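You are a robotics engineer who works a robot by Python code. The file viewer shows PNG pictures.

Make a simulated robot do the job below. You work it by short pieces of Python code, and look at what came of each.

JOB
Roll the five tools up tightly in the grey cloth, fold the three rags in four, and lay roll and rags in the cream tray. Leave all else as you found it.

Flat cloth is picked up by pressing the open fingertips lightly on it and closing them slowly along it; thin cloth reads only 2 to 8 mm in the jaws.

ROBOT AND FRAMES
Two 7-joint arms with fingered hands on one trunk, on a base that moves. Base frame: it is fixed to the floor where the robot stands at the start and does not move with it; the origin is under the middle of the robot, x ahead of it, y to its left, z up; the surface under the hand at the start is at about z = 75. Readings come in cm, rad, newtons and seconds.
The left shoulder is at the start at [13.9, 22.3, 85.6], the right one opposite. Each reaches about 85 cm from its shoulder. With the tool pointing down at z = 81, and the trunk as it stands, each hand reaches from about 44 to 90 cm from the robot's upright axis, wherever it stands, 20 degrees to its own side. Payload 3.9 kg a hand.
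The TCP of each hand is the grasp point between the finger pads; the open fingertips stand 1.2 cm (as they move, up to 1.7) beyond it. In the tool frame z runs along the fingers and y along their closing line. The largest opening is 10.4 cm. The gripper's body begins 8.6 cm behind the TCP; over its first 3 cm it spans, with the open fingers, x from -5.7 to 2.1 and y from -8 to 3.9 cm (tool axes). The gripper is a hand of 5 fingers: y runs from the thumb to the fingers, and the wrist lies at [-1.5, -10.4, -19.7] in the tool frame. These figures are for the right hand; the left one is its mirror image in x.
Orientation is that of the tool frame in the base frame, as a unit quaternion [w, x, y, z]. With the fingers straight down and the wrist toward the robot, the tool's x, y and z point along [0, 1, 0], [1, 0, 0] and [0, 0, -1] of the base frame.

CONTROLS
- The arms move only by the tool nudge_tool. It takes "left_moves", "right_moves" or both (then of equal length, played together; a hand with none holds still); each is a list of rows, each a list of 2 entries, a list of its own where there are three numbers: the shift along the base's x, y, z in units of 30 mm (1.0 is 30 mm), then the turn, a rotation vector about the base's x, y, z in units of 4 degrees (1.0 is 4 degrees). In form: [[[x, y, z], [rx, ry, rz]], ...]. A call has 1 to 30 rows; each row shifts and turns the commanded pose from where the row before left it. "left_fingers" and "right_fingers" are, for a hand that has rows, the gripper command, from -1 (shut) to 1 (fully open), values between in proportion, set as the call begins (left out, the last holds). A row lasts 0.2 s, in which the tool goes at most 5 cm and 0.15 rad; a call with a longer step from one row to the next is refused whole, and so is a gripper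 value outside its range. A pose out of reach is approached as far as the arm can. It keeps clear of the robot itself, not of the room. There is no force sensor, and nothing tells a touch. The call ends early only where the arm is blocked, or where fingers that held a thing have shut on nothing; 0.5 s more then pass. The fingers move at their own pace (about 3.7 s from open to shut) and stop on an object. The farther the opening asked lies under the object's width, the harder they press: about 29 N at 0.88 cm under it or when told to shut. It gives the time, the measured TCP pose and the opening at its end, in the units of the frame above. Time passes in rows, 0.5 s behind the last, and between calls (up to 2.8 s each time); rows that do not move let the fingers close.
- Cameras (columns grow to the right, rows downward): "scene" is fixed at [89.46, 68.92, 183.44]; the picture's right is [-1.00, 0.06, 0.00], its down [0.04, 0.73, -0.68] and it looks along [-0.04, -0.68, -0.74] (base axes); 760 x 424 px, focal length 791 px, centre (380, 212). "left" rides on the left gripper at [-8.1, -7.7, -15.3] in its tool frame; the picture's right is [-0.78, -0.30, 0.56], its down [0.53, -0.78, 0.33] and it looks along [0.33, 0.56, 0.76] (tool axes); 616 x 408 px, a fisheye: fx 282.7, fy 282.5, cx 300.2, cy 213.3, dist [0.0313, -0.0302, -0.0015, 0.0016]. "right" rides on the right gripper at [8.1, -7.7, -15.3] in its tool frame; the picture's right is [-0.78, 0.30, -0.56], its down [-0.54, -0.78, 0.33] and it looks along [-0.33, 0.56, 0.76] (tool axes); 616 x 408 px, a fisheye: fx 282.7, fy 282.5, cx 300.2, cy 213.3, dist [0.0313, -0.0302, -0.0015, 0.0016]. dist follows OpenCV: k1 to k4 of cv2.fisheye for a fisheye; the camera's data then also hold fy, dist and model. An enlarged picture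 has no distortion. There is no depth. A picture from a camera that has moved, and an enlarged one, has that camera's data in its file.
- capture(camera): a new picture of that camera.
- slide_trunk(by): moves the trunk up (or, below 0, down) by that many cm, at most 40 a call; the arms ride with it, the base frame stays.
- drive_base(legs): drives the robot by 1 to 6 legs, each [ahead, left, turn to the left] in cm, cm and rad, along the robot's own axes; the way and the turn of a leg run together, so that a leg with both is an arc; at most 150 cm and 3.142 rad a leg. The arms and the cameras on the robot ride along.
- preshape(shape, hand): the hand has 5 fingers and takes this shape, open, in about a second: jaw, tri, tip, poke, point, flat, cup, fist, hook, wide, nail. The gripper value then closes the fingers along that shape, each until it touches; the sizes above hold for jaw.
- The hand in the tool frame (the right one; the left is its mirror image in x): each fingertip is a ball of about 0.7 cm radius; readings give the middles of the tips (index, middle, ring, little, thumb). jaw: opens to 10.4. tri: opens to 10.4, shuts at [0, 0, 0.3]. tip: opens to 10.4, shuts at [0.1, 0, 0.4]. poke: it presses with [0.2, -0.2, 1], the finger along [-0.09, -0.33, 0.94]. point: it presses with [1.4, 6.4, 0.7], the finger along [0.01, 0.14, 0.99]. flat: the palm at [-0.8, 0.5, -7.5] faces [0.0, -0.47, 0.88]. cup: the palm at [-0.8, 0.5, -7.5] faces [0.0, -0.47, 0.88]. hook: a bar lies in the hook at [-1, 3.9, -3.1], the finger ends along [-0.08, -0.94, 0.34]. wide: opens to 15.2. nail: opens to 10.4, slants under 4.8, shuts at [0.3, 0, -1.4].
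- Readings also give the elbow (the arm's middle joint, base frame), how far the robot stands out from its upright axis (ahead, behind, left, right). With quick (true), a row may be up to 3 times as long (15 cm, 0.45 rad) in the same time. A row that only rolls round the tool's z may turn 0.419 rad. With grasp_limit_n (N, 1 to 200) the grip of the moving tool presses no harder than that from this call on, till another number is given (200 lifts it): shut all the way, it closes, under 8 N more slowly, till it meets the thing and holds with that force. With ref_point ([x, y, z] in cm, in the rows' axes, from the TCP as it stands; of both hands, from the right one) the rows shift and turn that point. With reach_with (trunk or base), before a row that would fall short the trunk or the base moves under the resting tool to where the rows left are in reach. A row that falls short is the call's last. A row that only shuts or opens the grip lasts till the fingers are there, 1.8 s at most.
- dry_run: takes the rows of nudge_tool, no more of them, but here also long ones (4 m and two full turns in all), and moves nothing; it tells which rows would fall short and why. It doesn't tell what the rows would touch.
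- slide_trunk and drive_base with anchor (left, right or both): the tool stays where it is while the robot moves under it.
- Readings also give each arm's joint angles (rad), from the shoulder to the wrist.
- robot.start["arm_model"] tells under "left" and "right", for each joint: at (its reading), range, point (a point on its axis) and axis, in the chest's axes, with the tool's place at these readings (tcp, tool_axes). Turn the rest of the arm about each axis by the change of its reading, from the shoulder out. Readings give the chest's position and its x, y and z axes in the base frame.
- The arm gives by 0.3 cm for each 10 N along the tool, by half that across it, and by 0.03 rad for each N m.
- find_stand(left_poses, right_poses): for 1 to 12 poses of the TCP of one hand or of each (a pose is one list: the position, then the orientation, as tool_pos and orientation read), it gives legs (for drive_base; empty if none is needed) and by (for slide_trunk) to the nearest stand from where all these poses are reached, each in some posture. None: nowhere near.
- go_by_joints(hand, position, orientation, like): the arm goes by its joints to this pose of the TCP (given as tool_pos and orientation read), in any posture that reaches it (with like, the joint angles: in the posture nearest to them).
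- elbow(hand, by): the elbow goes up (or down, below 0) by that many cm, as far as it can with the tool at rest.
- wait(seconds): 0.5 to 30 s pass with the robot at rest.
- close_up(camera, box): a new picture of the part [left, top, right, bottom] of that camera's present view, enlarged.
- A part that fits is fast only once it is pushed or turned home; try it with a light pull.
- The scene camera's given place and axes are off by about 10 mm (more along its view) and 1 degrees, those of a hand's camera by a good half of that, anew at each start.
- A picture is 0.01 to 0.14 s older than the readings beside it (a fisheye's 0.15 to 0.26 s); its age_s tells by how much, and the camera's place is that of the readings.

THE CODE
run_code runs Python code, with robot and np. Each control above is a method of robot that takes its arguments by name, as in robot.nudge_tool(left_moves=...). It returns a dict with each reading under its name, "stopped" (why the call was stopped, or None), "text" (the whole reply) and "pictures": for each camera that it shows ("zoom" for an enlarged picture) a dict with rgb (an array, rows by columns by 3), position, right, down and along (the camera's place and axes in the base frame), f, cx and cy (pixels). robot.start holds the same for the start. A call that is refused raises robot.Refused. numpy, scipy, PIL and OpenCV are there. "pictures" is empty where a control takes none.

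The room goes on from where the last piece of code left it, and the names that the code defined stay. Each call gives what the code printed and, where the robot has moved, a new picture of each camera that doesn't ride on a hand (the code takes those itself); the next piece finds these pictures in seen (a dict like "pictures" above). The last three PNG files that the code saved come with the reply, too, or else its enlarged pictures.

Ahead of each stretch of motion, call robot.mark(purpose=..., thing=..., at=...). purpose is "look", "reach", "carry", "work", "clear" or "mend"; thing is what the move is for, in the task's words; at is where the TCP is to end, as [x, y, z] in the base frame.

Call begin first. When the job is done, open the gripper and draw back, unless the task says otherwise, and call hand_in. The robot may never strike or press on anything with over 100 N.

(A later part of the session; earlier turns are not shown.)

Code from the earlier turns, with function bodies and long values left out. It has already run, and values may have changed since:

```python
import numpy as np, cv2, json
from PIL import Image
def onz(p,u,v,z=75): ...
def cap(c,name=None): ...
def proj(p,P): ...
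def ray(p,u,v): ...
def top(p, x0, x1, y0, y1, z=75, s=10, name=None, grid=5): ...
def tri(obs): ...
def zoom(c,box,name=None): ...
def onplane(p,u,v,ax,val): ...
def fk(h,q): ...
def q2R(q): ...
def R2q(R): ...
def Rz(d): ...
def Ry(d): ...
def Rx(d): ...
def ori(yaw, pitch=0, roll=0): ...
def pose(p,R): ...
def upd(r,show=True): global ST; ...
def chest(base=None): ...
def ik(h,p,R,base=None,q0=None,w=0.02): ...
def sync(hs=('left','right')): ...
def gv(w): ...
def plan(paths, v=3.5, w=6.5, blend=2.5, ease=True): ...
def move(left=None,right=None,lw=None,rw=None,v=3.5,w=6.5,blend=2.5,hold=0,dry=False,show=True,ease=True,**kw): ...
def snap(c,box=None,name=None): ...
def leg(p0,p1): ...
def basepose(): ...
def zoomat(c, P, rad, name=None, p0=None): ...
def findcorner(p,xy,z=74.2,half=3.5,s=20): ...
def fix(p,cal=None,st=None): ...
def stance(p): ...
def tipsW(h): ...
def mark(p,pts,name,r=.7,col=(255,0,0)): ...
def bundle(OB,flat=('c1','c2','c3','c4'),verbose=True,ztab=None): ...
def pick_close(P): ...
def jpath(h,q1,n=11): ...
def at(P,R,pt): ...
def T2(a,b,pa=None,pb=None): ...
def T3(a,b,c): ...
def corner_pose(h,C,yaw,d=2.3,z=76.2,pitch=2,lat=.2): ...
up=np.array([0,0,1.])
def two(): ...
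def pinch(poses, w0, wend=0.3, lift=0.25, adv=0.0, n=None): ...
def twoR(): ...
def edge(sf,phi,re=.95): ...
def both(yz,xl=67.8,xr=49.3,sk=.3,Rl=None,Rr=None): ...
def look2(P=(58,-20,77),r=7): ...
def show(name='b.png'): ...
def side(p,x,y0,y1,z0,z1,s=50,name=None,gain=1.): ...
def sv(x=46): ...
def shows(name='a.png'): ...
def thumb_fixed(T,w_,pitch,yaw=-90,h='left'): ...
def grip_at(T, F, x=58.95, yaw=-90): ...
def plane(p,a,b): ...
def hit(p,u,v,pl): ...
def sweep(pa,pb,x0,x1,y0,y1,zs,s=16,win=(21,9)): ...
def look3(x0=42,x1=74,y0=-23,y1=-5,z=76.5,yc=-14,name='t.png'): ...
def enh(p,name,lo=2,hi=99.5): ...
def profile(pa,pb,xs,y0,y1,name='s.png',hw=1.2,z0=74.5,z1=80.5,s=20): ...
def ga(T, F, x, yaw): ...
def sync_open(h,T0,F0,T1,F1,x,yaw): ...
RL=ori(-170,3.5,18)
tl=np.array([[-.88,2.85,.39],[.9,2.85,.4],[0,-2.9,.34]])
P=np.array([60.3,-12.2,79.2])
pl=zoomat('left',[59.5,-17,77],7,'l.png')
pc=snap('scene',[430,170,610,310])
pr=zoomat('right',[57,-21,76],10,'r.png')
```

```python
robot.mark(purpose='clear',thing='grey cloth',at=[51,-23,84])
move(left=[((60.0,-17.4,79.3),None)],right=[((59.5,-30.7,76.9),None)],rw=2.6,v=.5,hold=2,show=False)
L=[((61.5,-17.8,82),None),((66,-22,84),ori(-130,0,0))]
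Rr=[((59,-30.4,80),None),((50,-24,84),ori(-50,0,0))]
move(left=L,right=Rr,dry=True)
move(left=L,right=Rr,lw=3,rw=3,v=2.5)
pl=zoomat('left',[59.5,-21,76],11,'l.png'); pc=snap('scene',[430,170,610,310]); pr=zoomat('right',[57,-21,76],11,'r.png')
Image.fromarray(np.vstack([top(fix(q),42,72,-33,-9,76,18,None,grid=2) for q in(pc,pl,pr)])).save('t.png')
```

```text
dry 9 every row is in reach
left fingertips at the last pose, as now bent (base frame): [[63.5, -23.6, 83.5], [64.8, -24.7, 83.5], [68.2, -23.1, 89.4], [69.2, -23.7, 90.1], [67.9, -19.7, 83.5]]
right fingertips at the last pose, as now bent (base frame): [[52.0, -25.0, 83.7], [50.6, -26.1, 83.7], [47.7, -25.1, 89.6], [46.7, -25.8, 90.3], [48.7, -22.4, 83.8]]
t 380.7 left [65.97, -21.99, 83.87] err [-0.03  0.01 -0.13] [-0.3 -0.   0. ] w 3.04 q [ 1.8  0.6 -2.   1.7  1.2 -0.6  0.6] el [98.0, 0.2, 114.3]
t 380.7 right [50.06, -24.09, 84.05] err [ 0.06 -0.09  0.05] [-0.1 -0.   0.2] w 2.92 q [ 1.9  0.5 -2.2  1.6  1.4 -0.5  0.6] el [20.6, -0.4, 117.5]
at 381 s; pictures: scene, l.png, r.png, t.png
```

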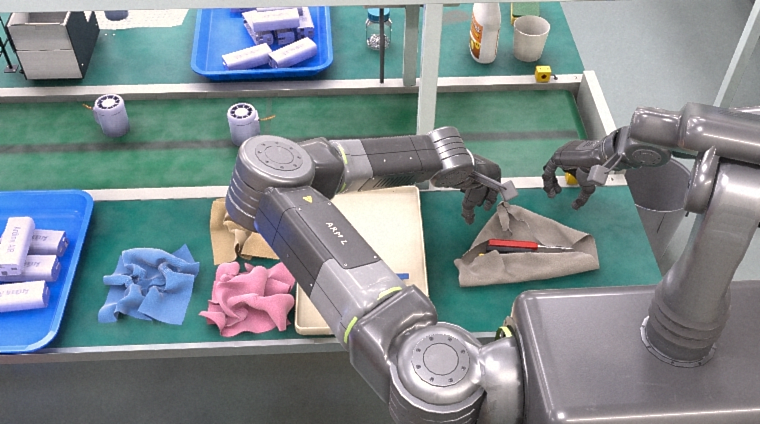

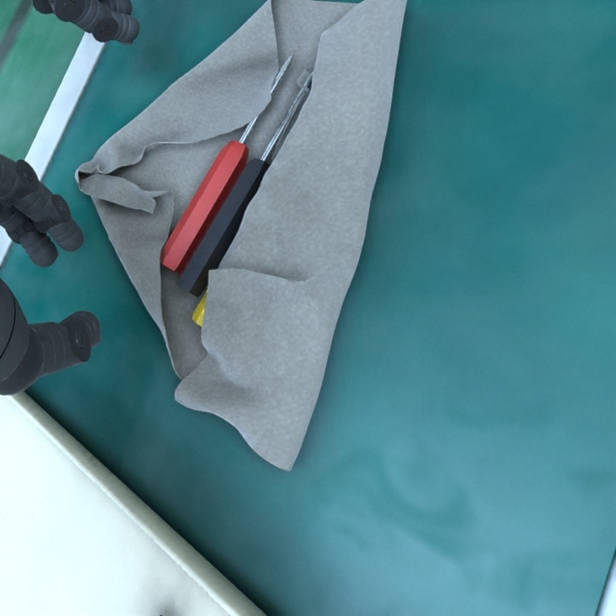

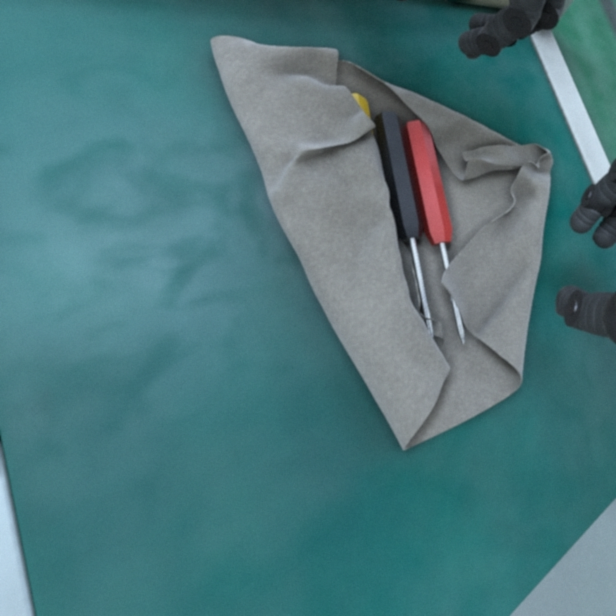

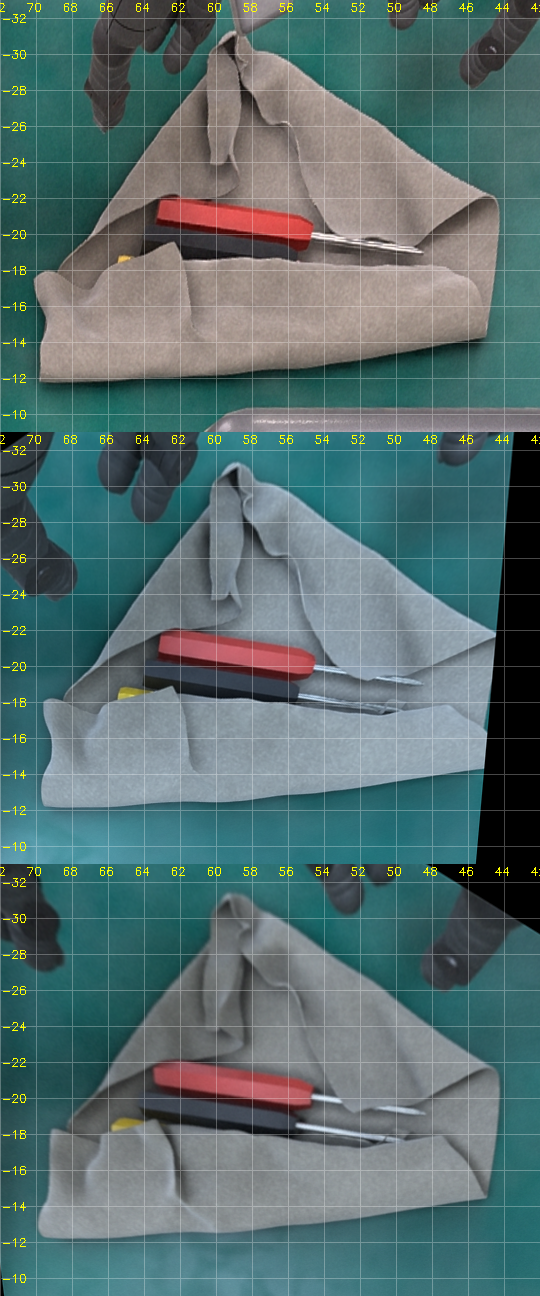

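```python
profile(pl,pr,[47.5,50.5,53.5,57,60,63.5,66.5,68.5],-23,-10,'s.png',hw=.8,z1=79)
a=zoomat('right',[49.5,-18,76],4.5,'a.png'); b=zoomat('left',[66,-17,76],4.5,'b.png')
```

```text
at 381 s; pictures: s.png, a.png, b.png
```

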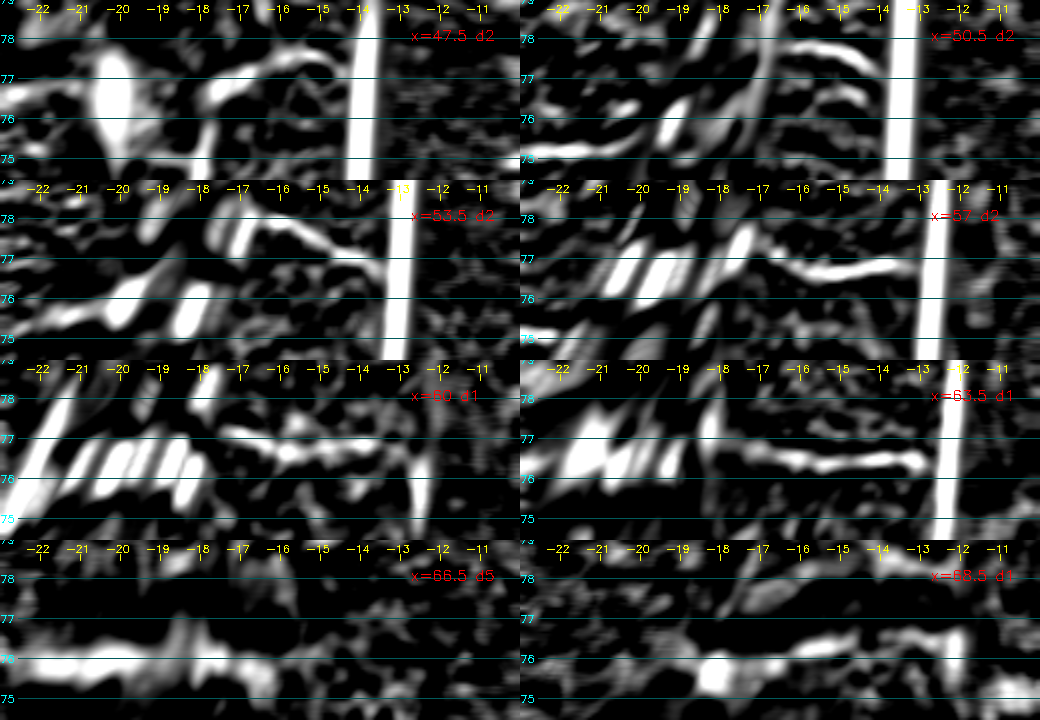

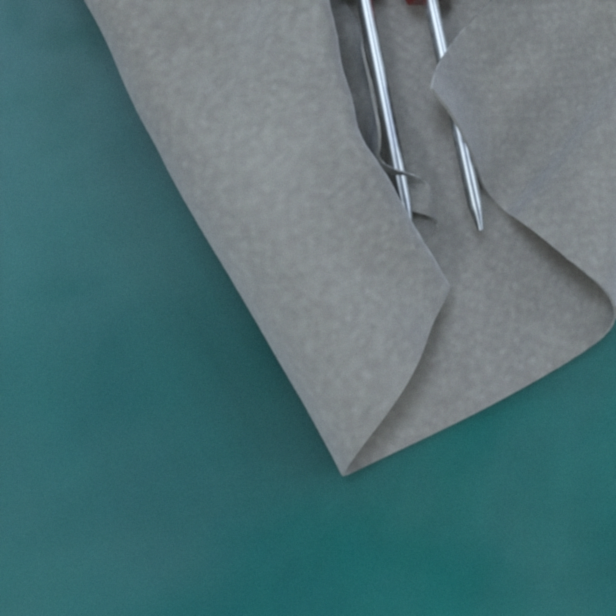

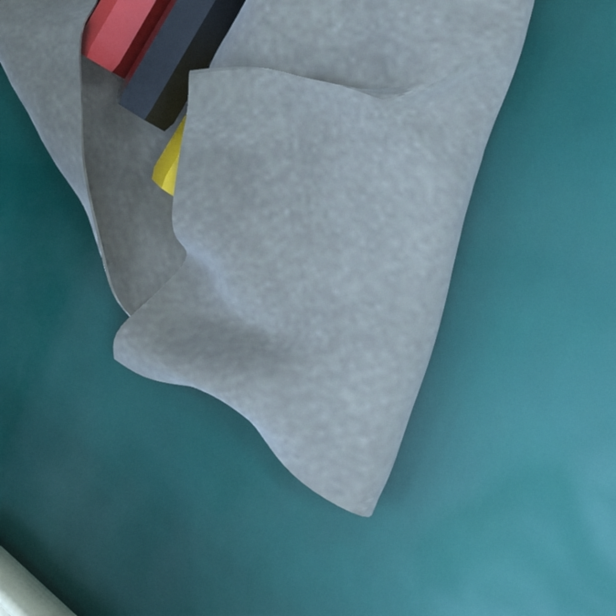

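```python
def fmid(w): return np.array([0,w/2+.7,.39])
def stroke(h,A,B,R,w,z=76.0,zb=None,hover=2.2,v=1.3,vin=2.5,pre=(),post=(),lift=2.0):
    sag=.1 if h=='left' else -.03
    zb=z if zb is None else zb
    f=fmid(w); pA=np.array([A[0],A[1],z+sag])-R@f; pB=np.array([B[0],B[1],zb+sag])-R@f
    path=list(pre)+[(pA+hover*up,R),(pA,R),(pB,R),(pB+lift*up,R)]+list(post)
    vs=[vin]*(len(pre)+1)+[1.0,v,1.5]+[vin]*len(post)
    return path,vs
robot.mark(purpose='mend',thing='grey cloth',at=[46.8,-27.6,76.4])
path,vs=stroke('right',(51.6,-22.0),(47.3,-28.5),ori(-45,-10),.5,lift=3.5)
move(right=path,v=vs,blend=.4,dry=True)
move(right=path,v=vs,blend=.4,rw=.5)
pl=zoomat('left',[52,-25,75.5],8,'l.png'); pc=snap('scene',[430,170,610,310]); pr=zoomat('right',[52,-25,75.5],9,'r.png')
Image.fromarray(np.vstack([top(fix(q),42,72,-35,-15,75.5,20,None,grid=2) for q in(pc,pl,pr)])).save('t.png')
```

```text
dry 14 every row is in reach
right fingertips at the last pose, as now bent (base frame): [[48.9, -28.8, 79.3], [47.6, -30.1, 79.3], [45.2, -29.9, 85.6], [44.3, -30.8, 86.3], [45.1, -26.3, 80.2]]
t 383.8 right [46.77, -27.89, 80.06] err [ 0.08 -0.    0.04] [-0.1 -0.2 -0.1] w 0.49 q [ 1.7  0.5 -2.   1.3  1.8 -0.7 -0. ] el [23.1, -2.1, 113.0]
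at 384 s; pictures: scene, l.png, r.png, t.png
```

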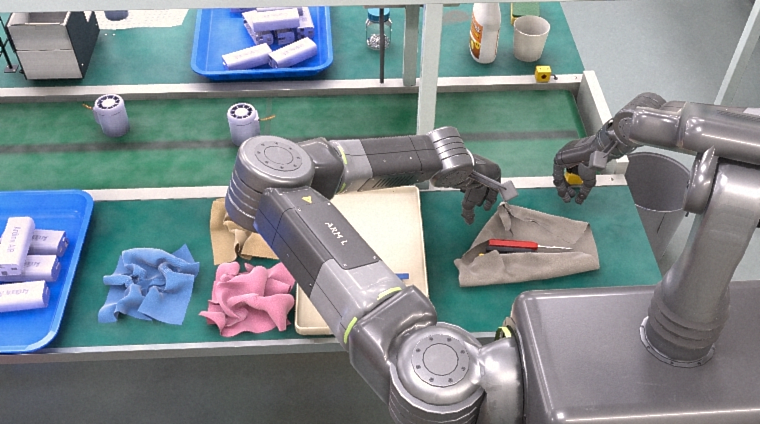

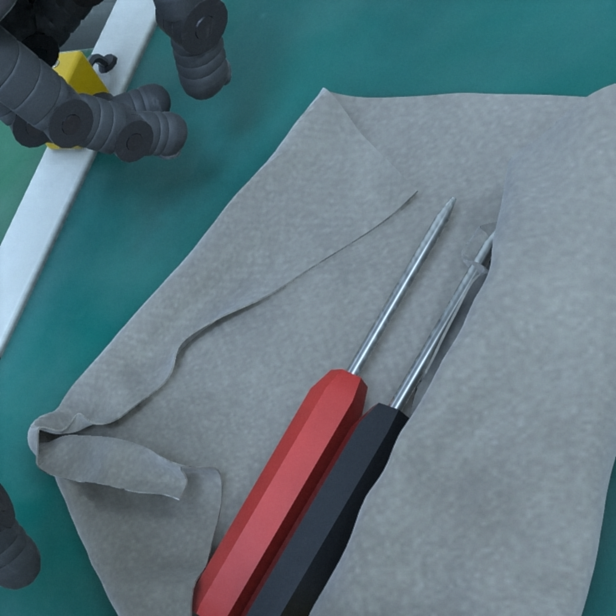

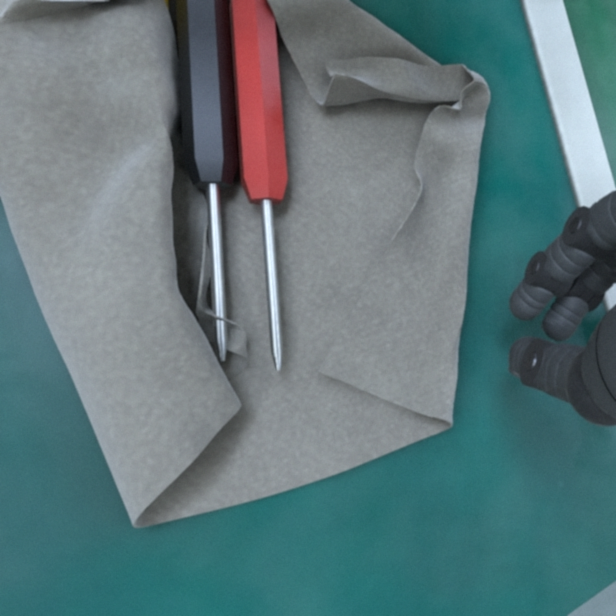

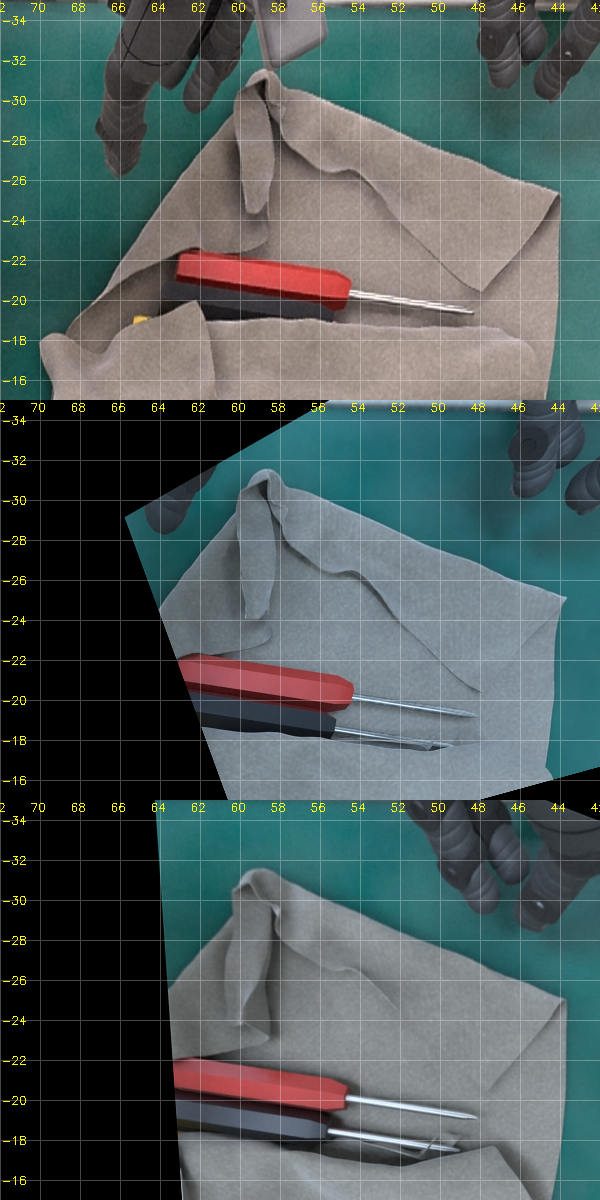

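```python
def stroke1(h,A,B,R,f,z=75.9,zb=None,hover=2.2,v=1.3,vin=2.5,pre=(),post=(),lift=2.0):
    sag=.1 if h=='left' else -.03
    zb=z if zb is None else zb; f=np.array(f,float)
    pA=np.array([A[0],A[1],z+sag])-R@f; pB=np.array([B[0],B[1],zb+sag])-R@f
    path=list(pre)+[(pA+hover*up,R),(pA,R),(pB,R),(pB+lift*up,R)]+list(post)
    vs=[vin]*(len(pre)+1)+[1.0,v,1.5]+[vin]*len(post)
    return path,vs
robot.mark(purpose='mend',thing='grey cloth',at=[68.3,-30.5,76.4])
path,vs=stroke1('left',(59.4,-24.9),(67.6,-30.4),ori(-135,-8,16),(-.9,.95,.39),z=75.95,zb=75.86,lift=4,hover=2.6)
move(left=path,v=vs,blend=.4,dry=True)
move(left=path,v=vs,blend=.4,lw=.5)
pl=zoomat('left',[62,-25,75.5],8,'l.png'); pc=snap('scene',[430,170,610,310]); pr=zoomat('right',[62,-25,75.5],9,'r.png')
Image.fromarray(np.vstack([top(fix(q),42,72,-35,-15,75.5,20,None,grid=2) for q in(pc,pl,pr)])).save('t.png')
```

```text
dry 17 every row is in reach
left fingertips at the last pose, as now bent (base frame): [[66.8, -31.2, 79.7], [67.8, -32.5, 80.1], [69.2, -30.9, 86.6], [69.9, -31.6, 87.6], [70.3, -28.7, 80.6]]
t 387.6 left [68.65, -30.29, 80.57] err [-0.09 -0.01 -0.14] [-0.2  0.   0.1] w 0.52 q [ 1.7  0.4 -2.1  1.4  1.3 -0.7  0.4] el [91.5, -3.0, 113.7]
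at 388 s; pictures: scene, l.png, r.png, t.png
```

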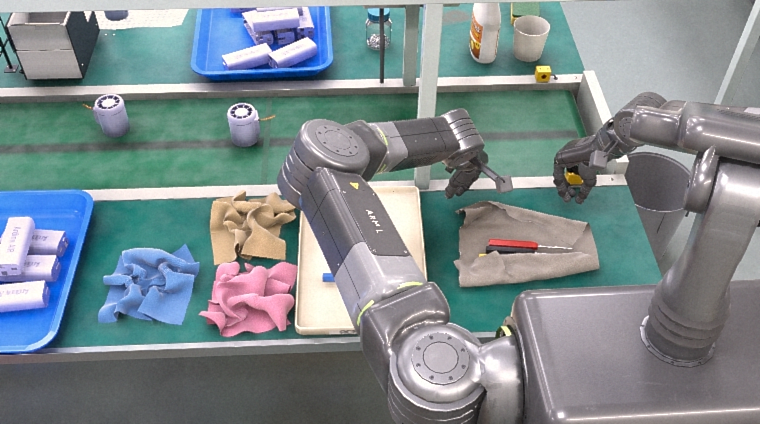

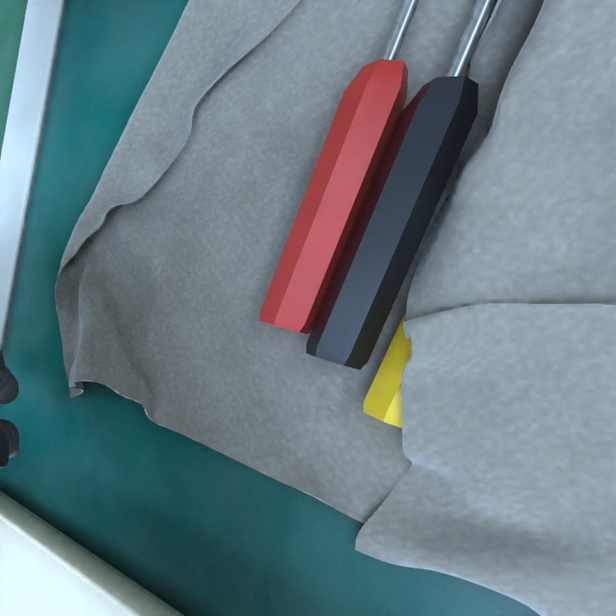

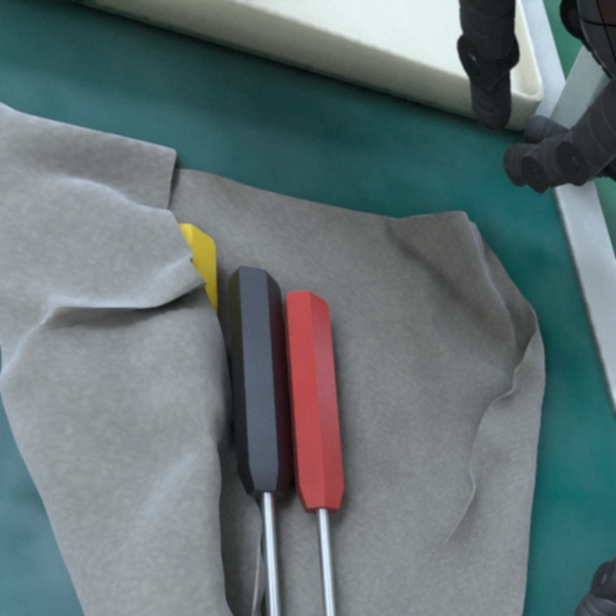

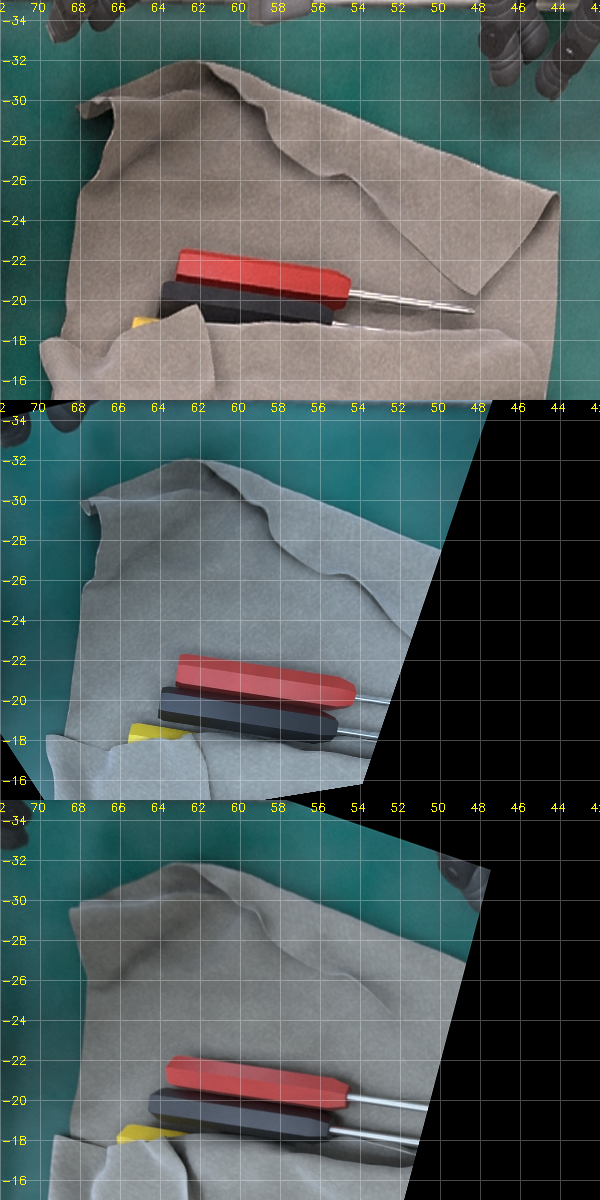

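```python
robot.mark(purpose='mend',thing='grey cloth',at=[43.5,-30.6,76.4])
path,vs=stroke1('right',(48.05,-21.35),(44.0,-30.9),ori(-55,-8,-16),(.87,.95,.39),z=75.86,zb=75.86,lift=4,hover=2.4)
move(right=path,v=vs,blend=.4,dry=True)
move(right=path,v=vs,blend=.4)
pl=zoomat('left',[52,-27,75.5],9,'l.png'); pc=snap('scene',[430,170,610,310]); pr=zoomat('right',[52,-27,75.5],9,'r.png')
Image.fromarray(np.vstack([top(fix(q),42,72,-35,-15,75.5,20,None,grid=2) for q in(pc,pl,pr)])).save('t.png')
```

```text
dry 17 every row is in reach
right fingertips at the last pose, as now bent (base frame): [[44.0, -30.9, 79.9], [42.7, -32.0, 80.4], [42.3, -31.2, 86.6], [41.5, -31.7, 87.7], [42.3, -29.7, 80.5]]
t 391.4 right [43.0, -30.59, 80.66] err [ 0.08 -0.02  0.09] [ 0.1 -0.4  0.1] w 0.44 q [ 1.8  0.4 -2.1  1.4  1.2 -0.7  0.5] el [23.1, -2.0, 114.6]
at 391 s; pictures: scene, l.png, r.png, t.png
```

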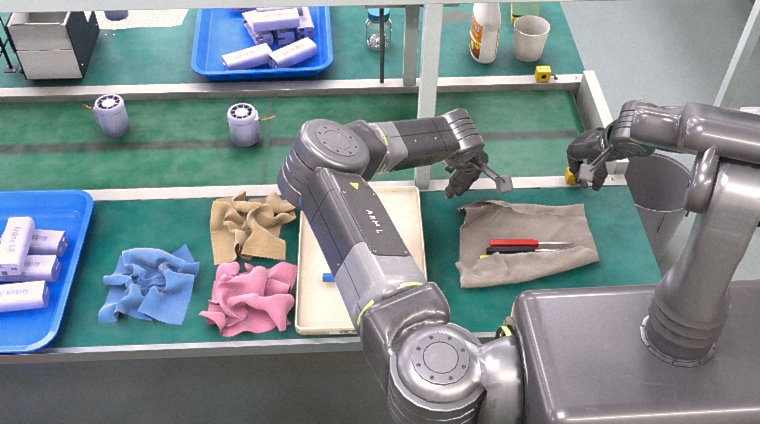

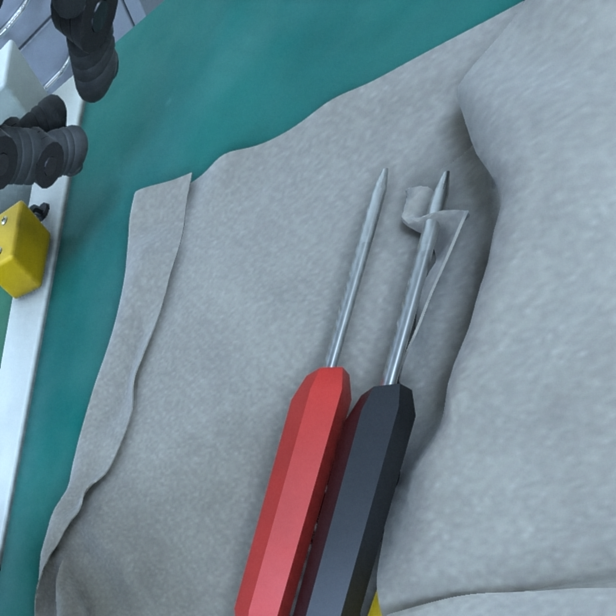

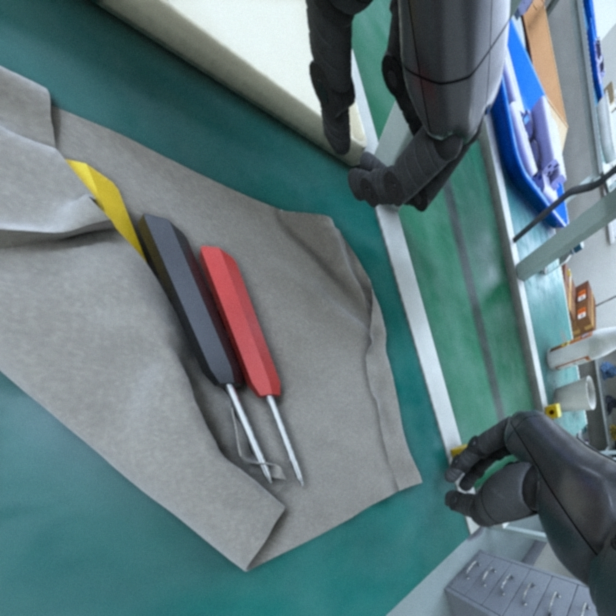

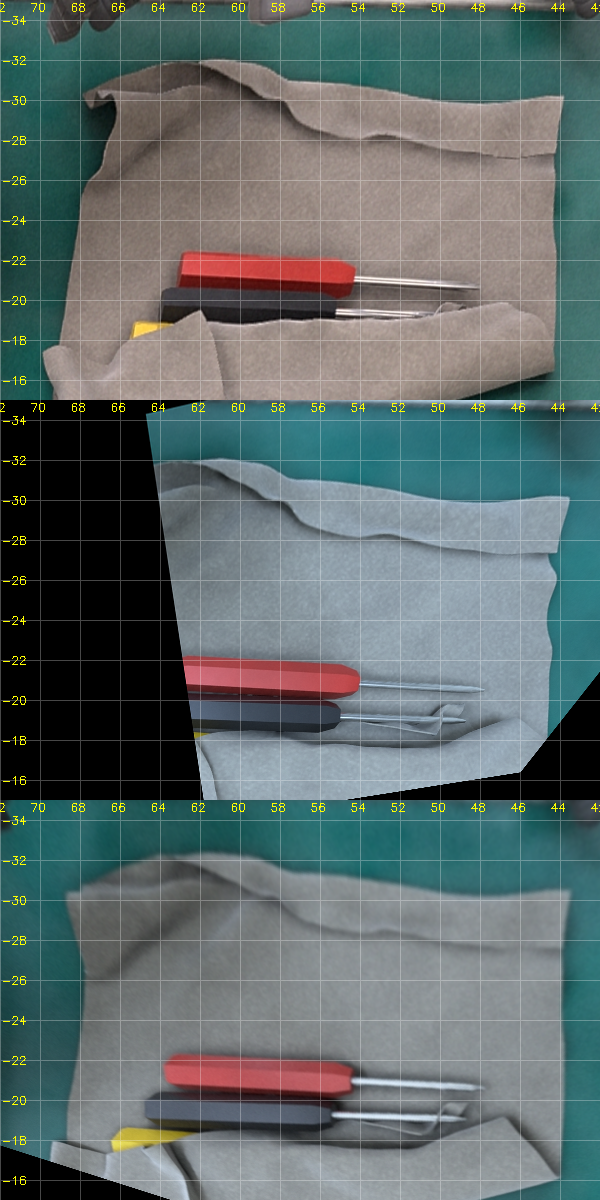

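```python
robot.mark(purpose='reach',thing='grey cloth',at=[49,-17.5,81.5])
L=[((68.5,-25,82.5),None),((67.8,-16.6,81.5),ori(-165,2,0))]
Rr=[((44.5,-26,82.5),None),((49,-17.5,81.5),ori(-65,2,0))]
move(left=L,right=Rr,dry=True)
move(left=L,right=Rr,lw=3.4,rw=3.2,v=2.5)
pl=zoomat('left',[58,-17,76],12,'l.png'); pc=snap('scene',[430,170,610,310]); pr=zoomat('right',[57,-17,76],12,'r.png')
Image.fromarray(np.vstack([top(fix(q),42,72,-25,-9,76.5,24,None,grid=2) for q in(pc,pl,pr)])).save('t.png')
```

```text
dry 9 every row is in reach
left fingertips at the last pose, as now bent (base frame): [[66.6, -16.1, 81.0], [67.0, -17.7, 81.0], [69.3, -18.8, 86.9], [69.7, -19.8, 87.6], [68.8, -16.3, 81.0]]
right fingertips at the last pose, as now bent (base frame): [[50.2, -18.0, 81.2], [48.7, -18.9, 81.2], [46.4, -17.8, 87.0], [45.2, -18.2, 87.7], [48.6, -16.6, 81.2]]
t 393.8 left [67.74, -16.61, 81.36] err [-0.06 -0.01 -0.14] [-0.4  0.3 -0. ] w 3.37 q [ 1.6  0.7 -1.9  1.7  1.9 -0.6 -0.6] el [101.4, 2.6, 111.2]
t 393.8 right [49.06, -17.55, 81.61] err [ 0.06 -0.05  0.11] [0.2 0.  0.3] w 3.0 q [ 1.7  0.7 -2.   2.   0.8 -0.8  1.2] el [16.7, 1.6, 113.0]
at 394 s; pictures: scene, l.png, r.png, t.png
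```

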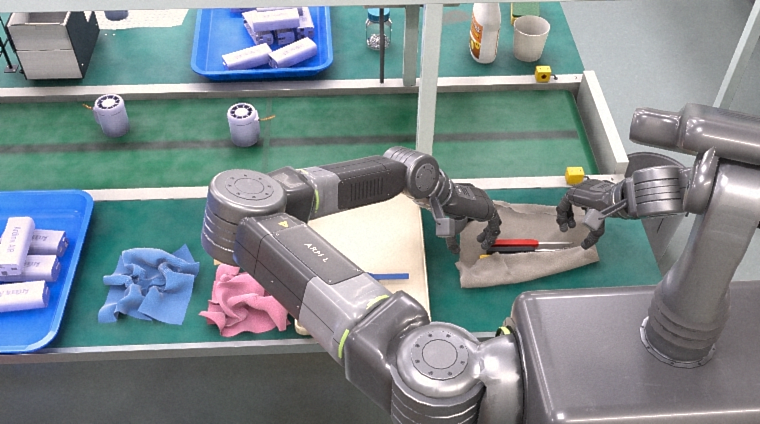

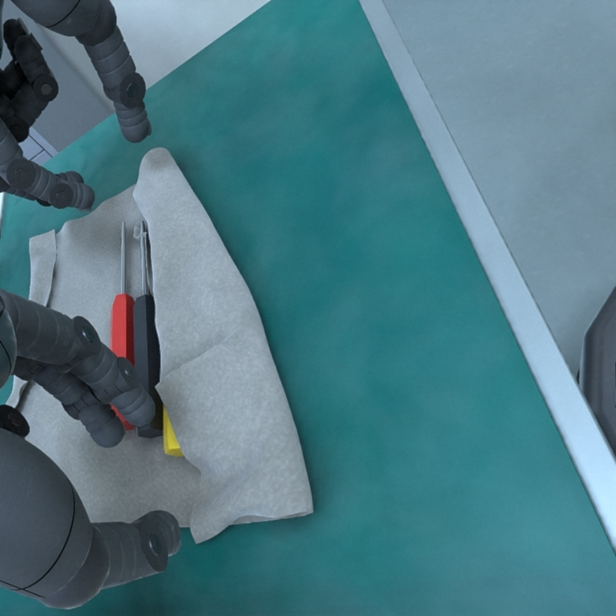

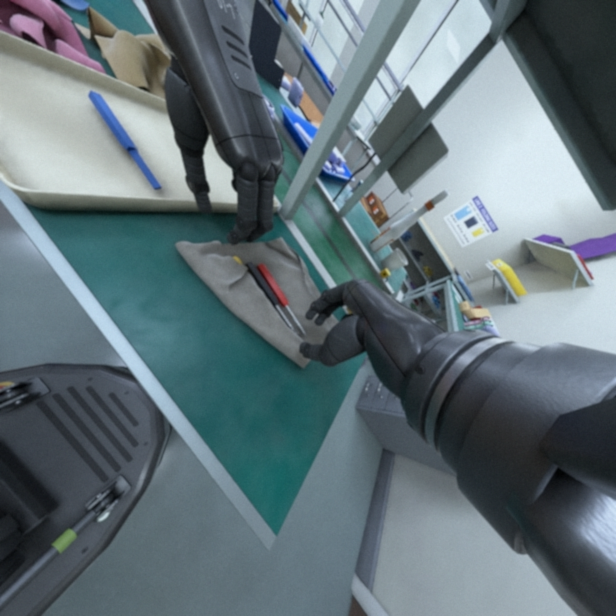

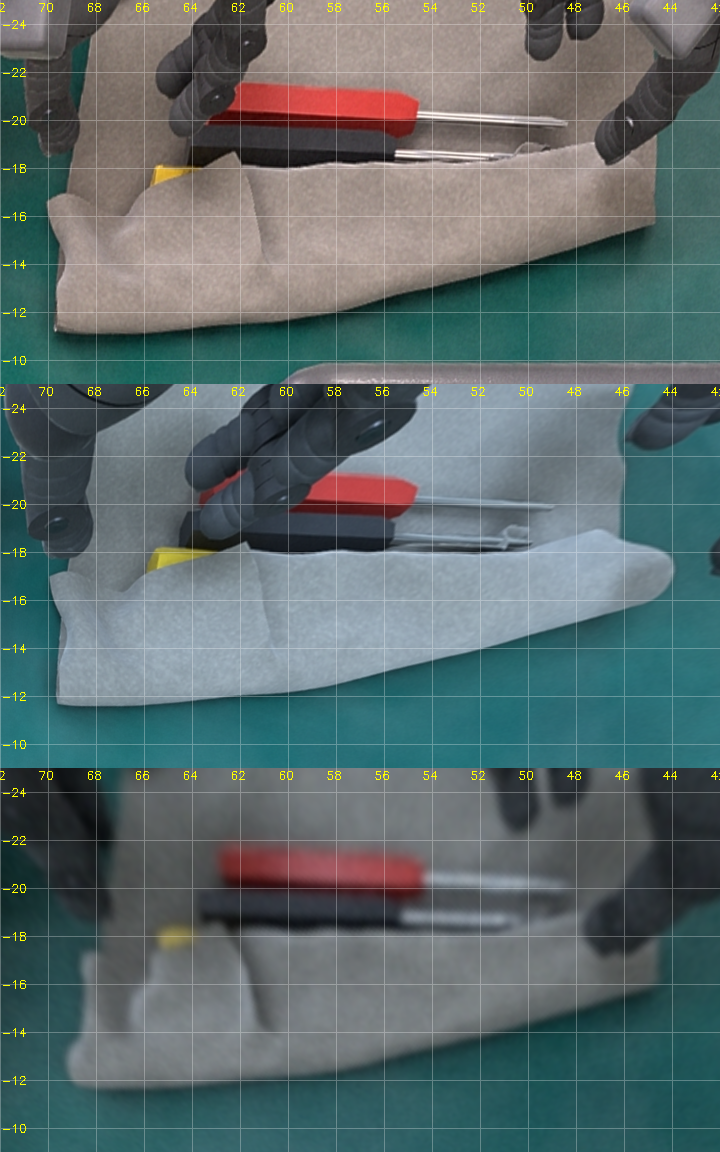

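```python
def zoomat(c,P,rad,name=None,p0=None):
    if p0 is None: p0=cap(c)
    P=np.array(P,float); offs=np.array([[a,b,0] for a in(-1,0,1) for b in(-1,0,1)])*rad
    uv=proj(p0,P+offs); H,W=p0['rgb'].shape[:2]
    cx,cy=(uv.min(0)+uv.max(0))/2; s=(uv.max(0)-uv.min(0)).max()/2
    b=[max(0,uv[:,0].min()),max(0,uv[:,1].min()),min(W,uv[:,0].max()),min(H,uv[:,1].max())]
    if b[2]-b[0]<12: b[0]=max(0,min(b[0],W-40)); b[2]=min(W,b[0]+40)
    if b[3]-b[1]<12: b[1]=max(0,min(b[1],H-40)); b[3]=min(H,b[1]+40)
    return snap(c,b,name)
a=zoomat('left',[67,-15.5,76],3.5,'a.png'); b=zoomat('right',[49.5,-17,77],3.5,'b.png'); c=snap('scene',[445,235,605,300],'c.png')
```

```text
at 394 s; pictures: a.png, b.png, c.png
```

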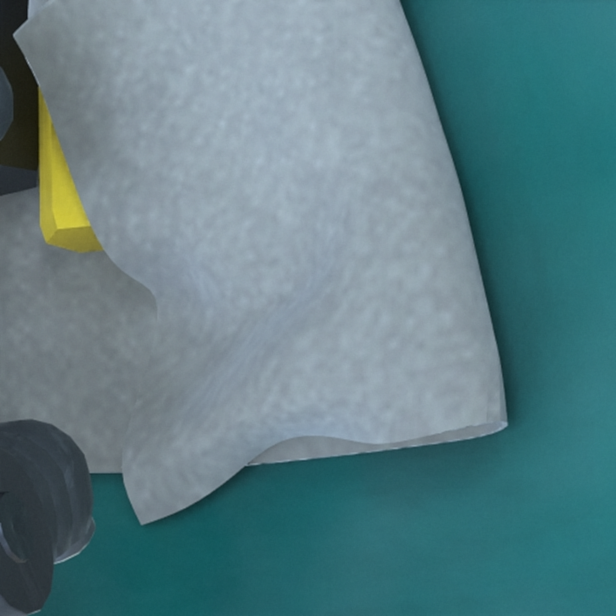

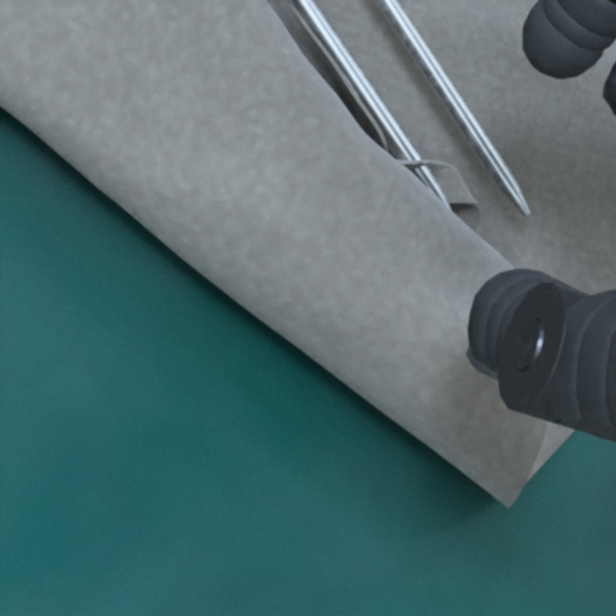

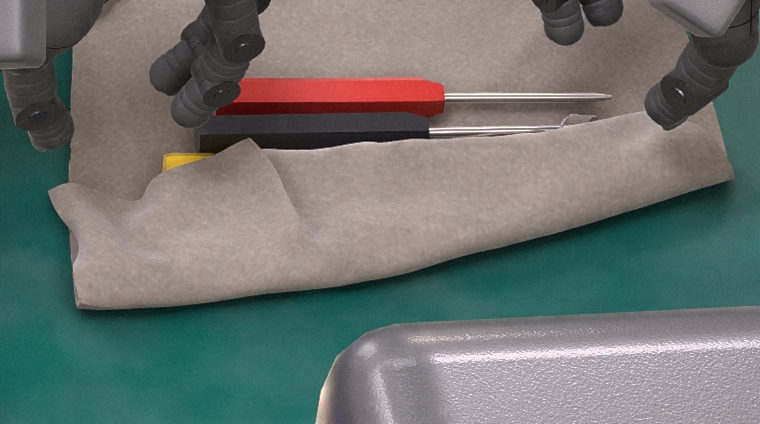

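```python
robot.mark(purpose='mend',thing='grey cloth',at=[71,-5.5,76.4])
pL,vs=stroke1('left',(69.35,-16.65),(70.2,-5.3),ori(-150,-8,16),(-.9,.95,.39),z=75.84,zb=75.84,lift=4.5,hover=2.6)
pR,_=stroke1('right',(47.9,-17.9),(46.2,-9.8),ori(-50,-8,-16),(.87,.95,.39),z=75.92,zb=75.88,lift=4.5,hover=3.0)
vs=[1.0,1.0,1.3,1.6]
move(left=pL,right=pR,v=vs,blend=.4,dry=True)
move(left=pL,right=pR,v=vs,blend=.4,lw=.5,rw=.5)
pl=zoomat('left',[58,-13,76],12,'l.png'); pc=snap('scene',[430,170,610,310],'c.png'); pr=zoomat('right',[57,-13,76],12,'r.png')
Image.fromarray(np.vstack([top(fix(q),42,72,-25,-2,75.5,18,None,grid=2) for q in(pc,pl,pr)])).save('t.png')
```

```text
dry 20 every row is in reach
left fingertips at the last pose, as now bent (base frame): [[69.0, -6.1, 80.1], [69.8, -7.5, 80.6], [71.6, -6.2, 87.1], [72.1, -7.0, 88.1], [73.4, -4.2, 81.1]]
right fingertips at the last pose, as now bent (base frame): [[47.1, -10.8, 80.2], [45.8, -12.0, 80.7], [44.5, -10.2, 87.2], [43.8, -10.8, 88.2], [43.6, -7.7, 81.2]]
t 398.2 left [71.19, -5.41, 81.05] err [-0.14  0.07 -0.14] [-0.3  0.2 -0.1] w 0.46 q [ 1.7  0.8 -2.1  2.3  0.7 -0.9  0.7] el [103.8, 4.7, 112.7]
t 398.2 right [45.15, -9.49, 81.16] err [0.05 0.08 0.07] [ 0.1 -0.2  0.3] w 0.6 q [ 1.8  0.7 -2.2  2.2  0.7 -1.   1.1] el [16.6, 1.8, 115.8]
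at 398 s; pictures: scene, c.png, r.png, t.png
```

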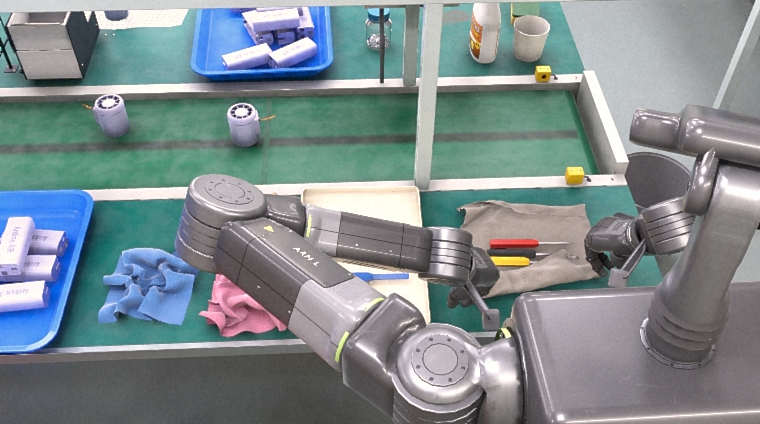

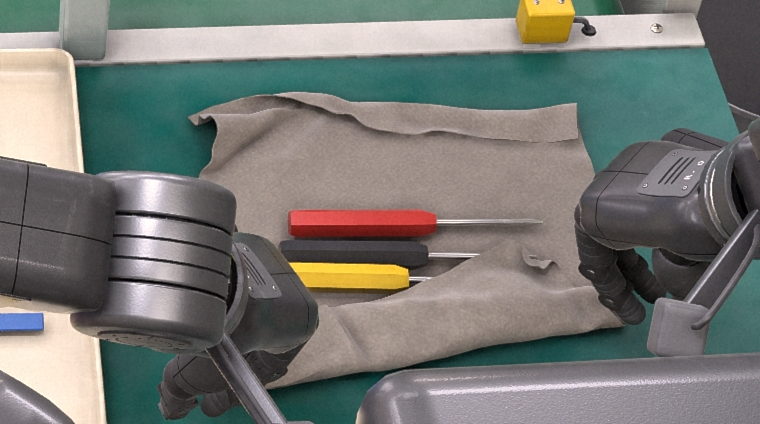

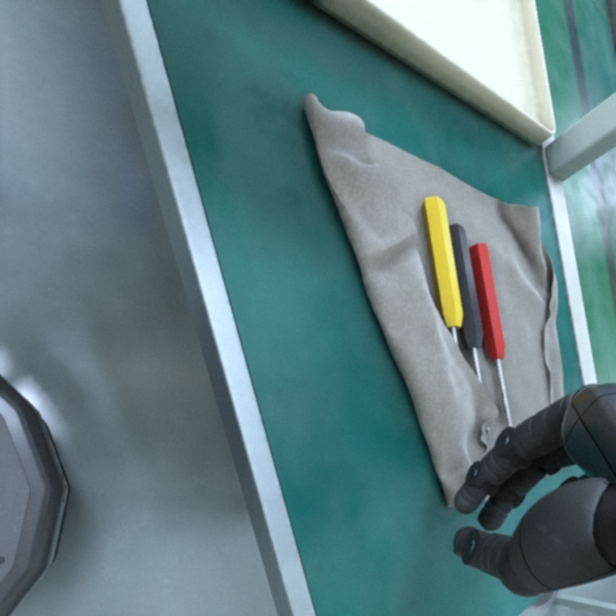

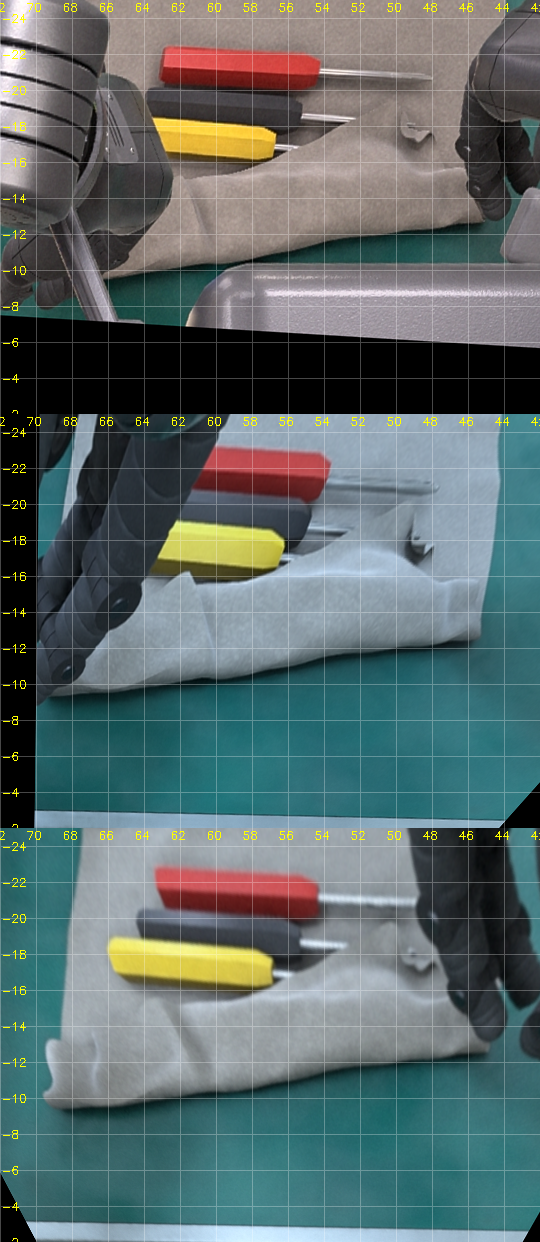

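```python
pl=zoomat('left',[57,-15,76],8,'l.png'); pr=zoomat('right',[60,-14,76],8,'r.png')
profile(pl,pr,[49,52,54.5,57,59.5,62.5],-21,-8,'s.png',hw=.8,z1=79)
```

```text
at 398 s; pictures: l.png, r.png, s.png
```

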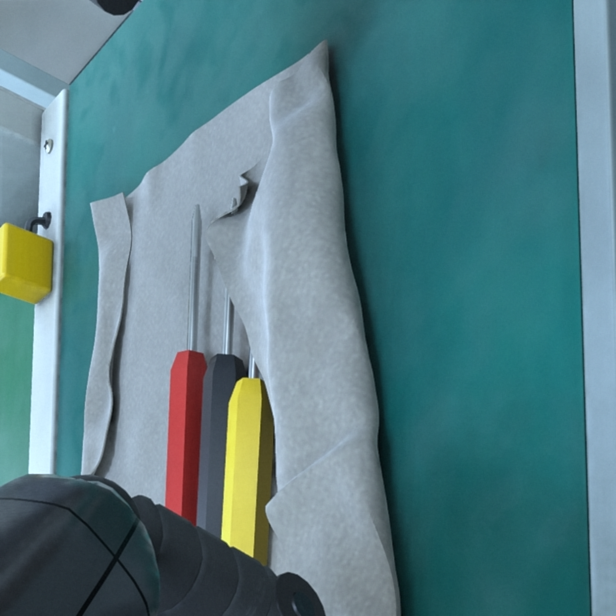

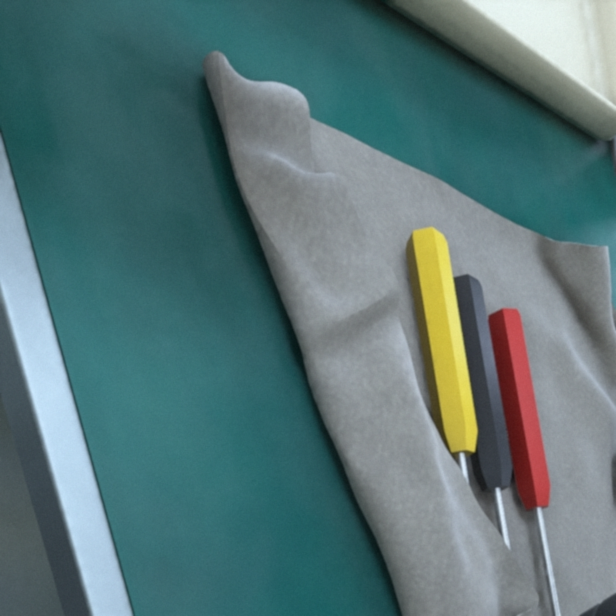

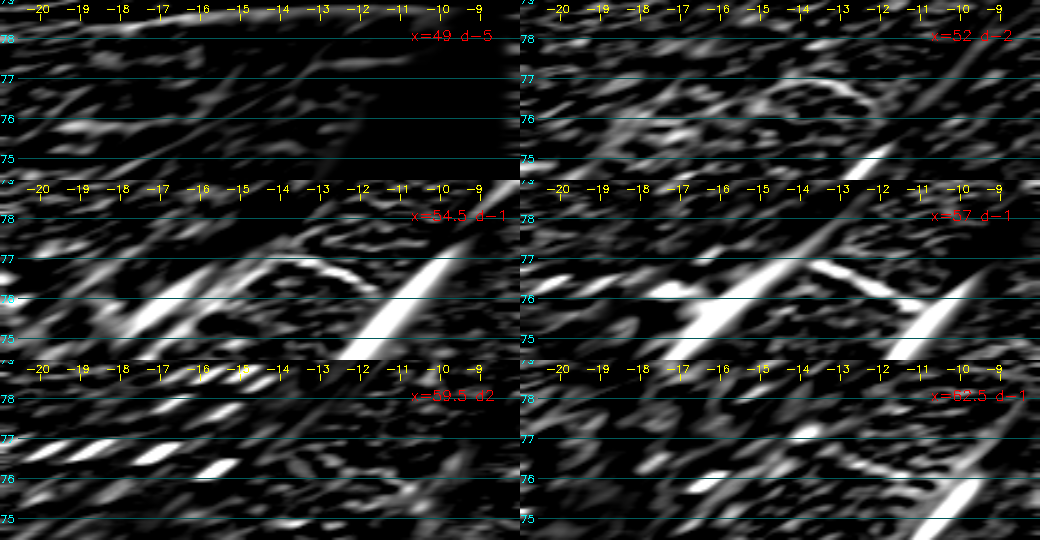

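```python
robot.mark(purpose='work',thing='tools',at=[64.6,-17.6,76.3])
upd(robot.preshape(shape='poke',hand='left'),False)
PK=np.array([-.17,.12,.29])
Rp=ori(-110,12,0)
RF=ori(-9,0,8); tr=np.array([[.88,2.95,.39],[-.9,2.95,.4],[0,-3.0,.34]])
PF=np.array([58.3,-24.6,76.5]); print((PF+tr@RF.T).round(2))
L=[at((68,-16.5,80),Rp,PK),at((66.9,-17.6,77.6),Rp,PK),at((66.8,-17.6,76.2),Rp,PK),at((64.9,-17.5,76.2),Rp,PK),at((65.3,-17.0,78.6),Rp,PK),at((61,-12.5,79.5),ori(-100,28,0),PK)]
Rr=[((47,-17,83),ori(-35,0,0)),((49,-21,83),ori(-25,0,0)),((50,-22.5,82.5),ori(-20,0,0)),((51.5,-24,82),ori(-16,0,3)),((53,-24.6,81.5),ori(-12,0,5)),(PF+[0,0,3],RF)]
vs=[2.5,1.5,1,.7,1.5,2]
move(left=L,right=Rr,v=vs,blend=.4,dry=True)
move(left=L,right=Rr,v=vs,blend=.4,rw=4.5)
pl=zoomat('left',[58,-18,76],9,'l.png'); pc=snap('scene',[430,170,610,310],'c.png'); pr=zoomat('right',[58,-19,76],8,'r.png')
Image.fromarray(np.vstack([top(fix(q),42,72,-25,-9,76.5,24,None,grid=2) for q in(pc,pl,pr)])).save('t.png')
```

```text
[[ 61.36 -24.15  76.24]
 [ 61.08 -25.89  75.98]
 [ 55.34 -24.08  76.16]]
dry 21 every row is in reach
left fingertips at the last pose, as now bent (base frame): [[60.9, -12.8, 79.4], [62.4, -10.3, 83.1], [64.2, -9.7, 83.8], [65.6, -9.6, 84.0], [60.4, -10.4, 83.1]]
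right fingertips at the last pose, as now bent (base frame): [[59.5, -23.8, 79.3], [59.1, -25.6, 79.0], [57.1, -27.7, 84.7], [56.7, -28.9, 85.1], [57.4, -24.4, 79.3]]
t 404.6 left [61.13, -12.26, 79.55] err [-0.08  0.03 -0.15] [-0.4 -0.3  0.1] w 0.0 q [ 1.1  0.5 -1.8  2.2 -0.2 -1.5  1.7] el [95.3, 2.6, 97.6]
t 404.6 right [58.38, -24.55, 79.61] err [0.08 0.05 0.11] [0.1 0.1 0.1] w 4.41 q [ 1.5  0.3 -1.7  1.   2.2 -1.  -0.9] el [29.7, -3.6, 106.7]
at 405 s; pictures: scene, c.png, r.png, t.png
```

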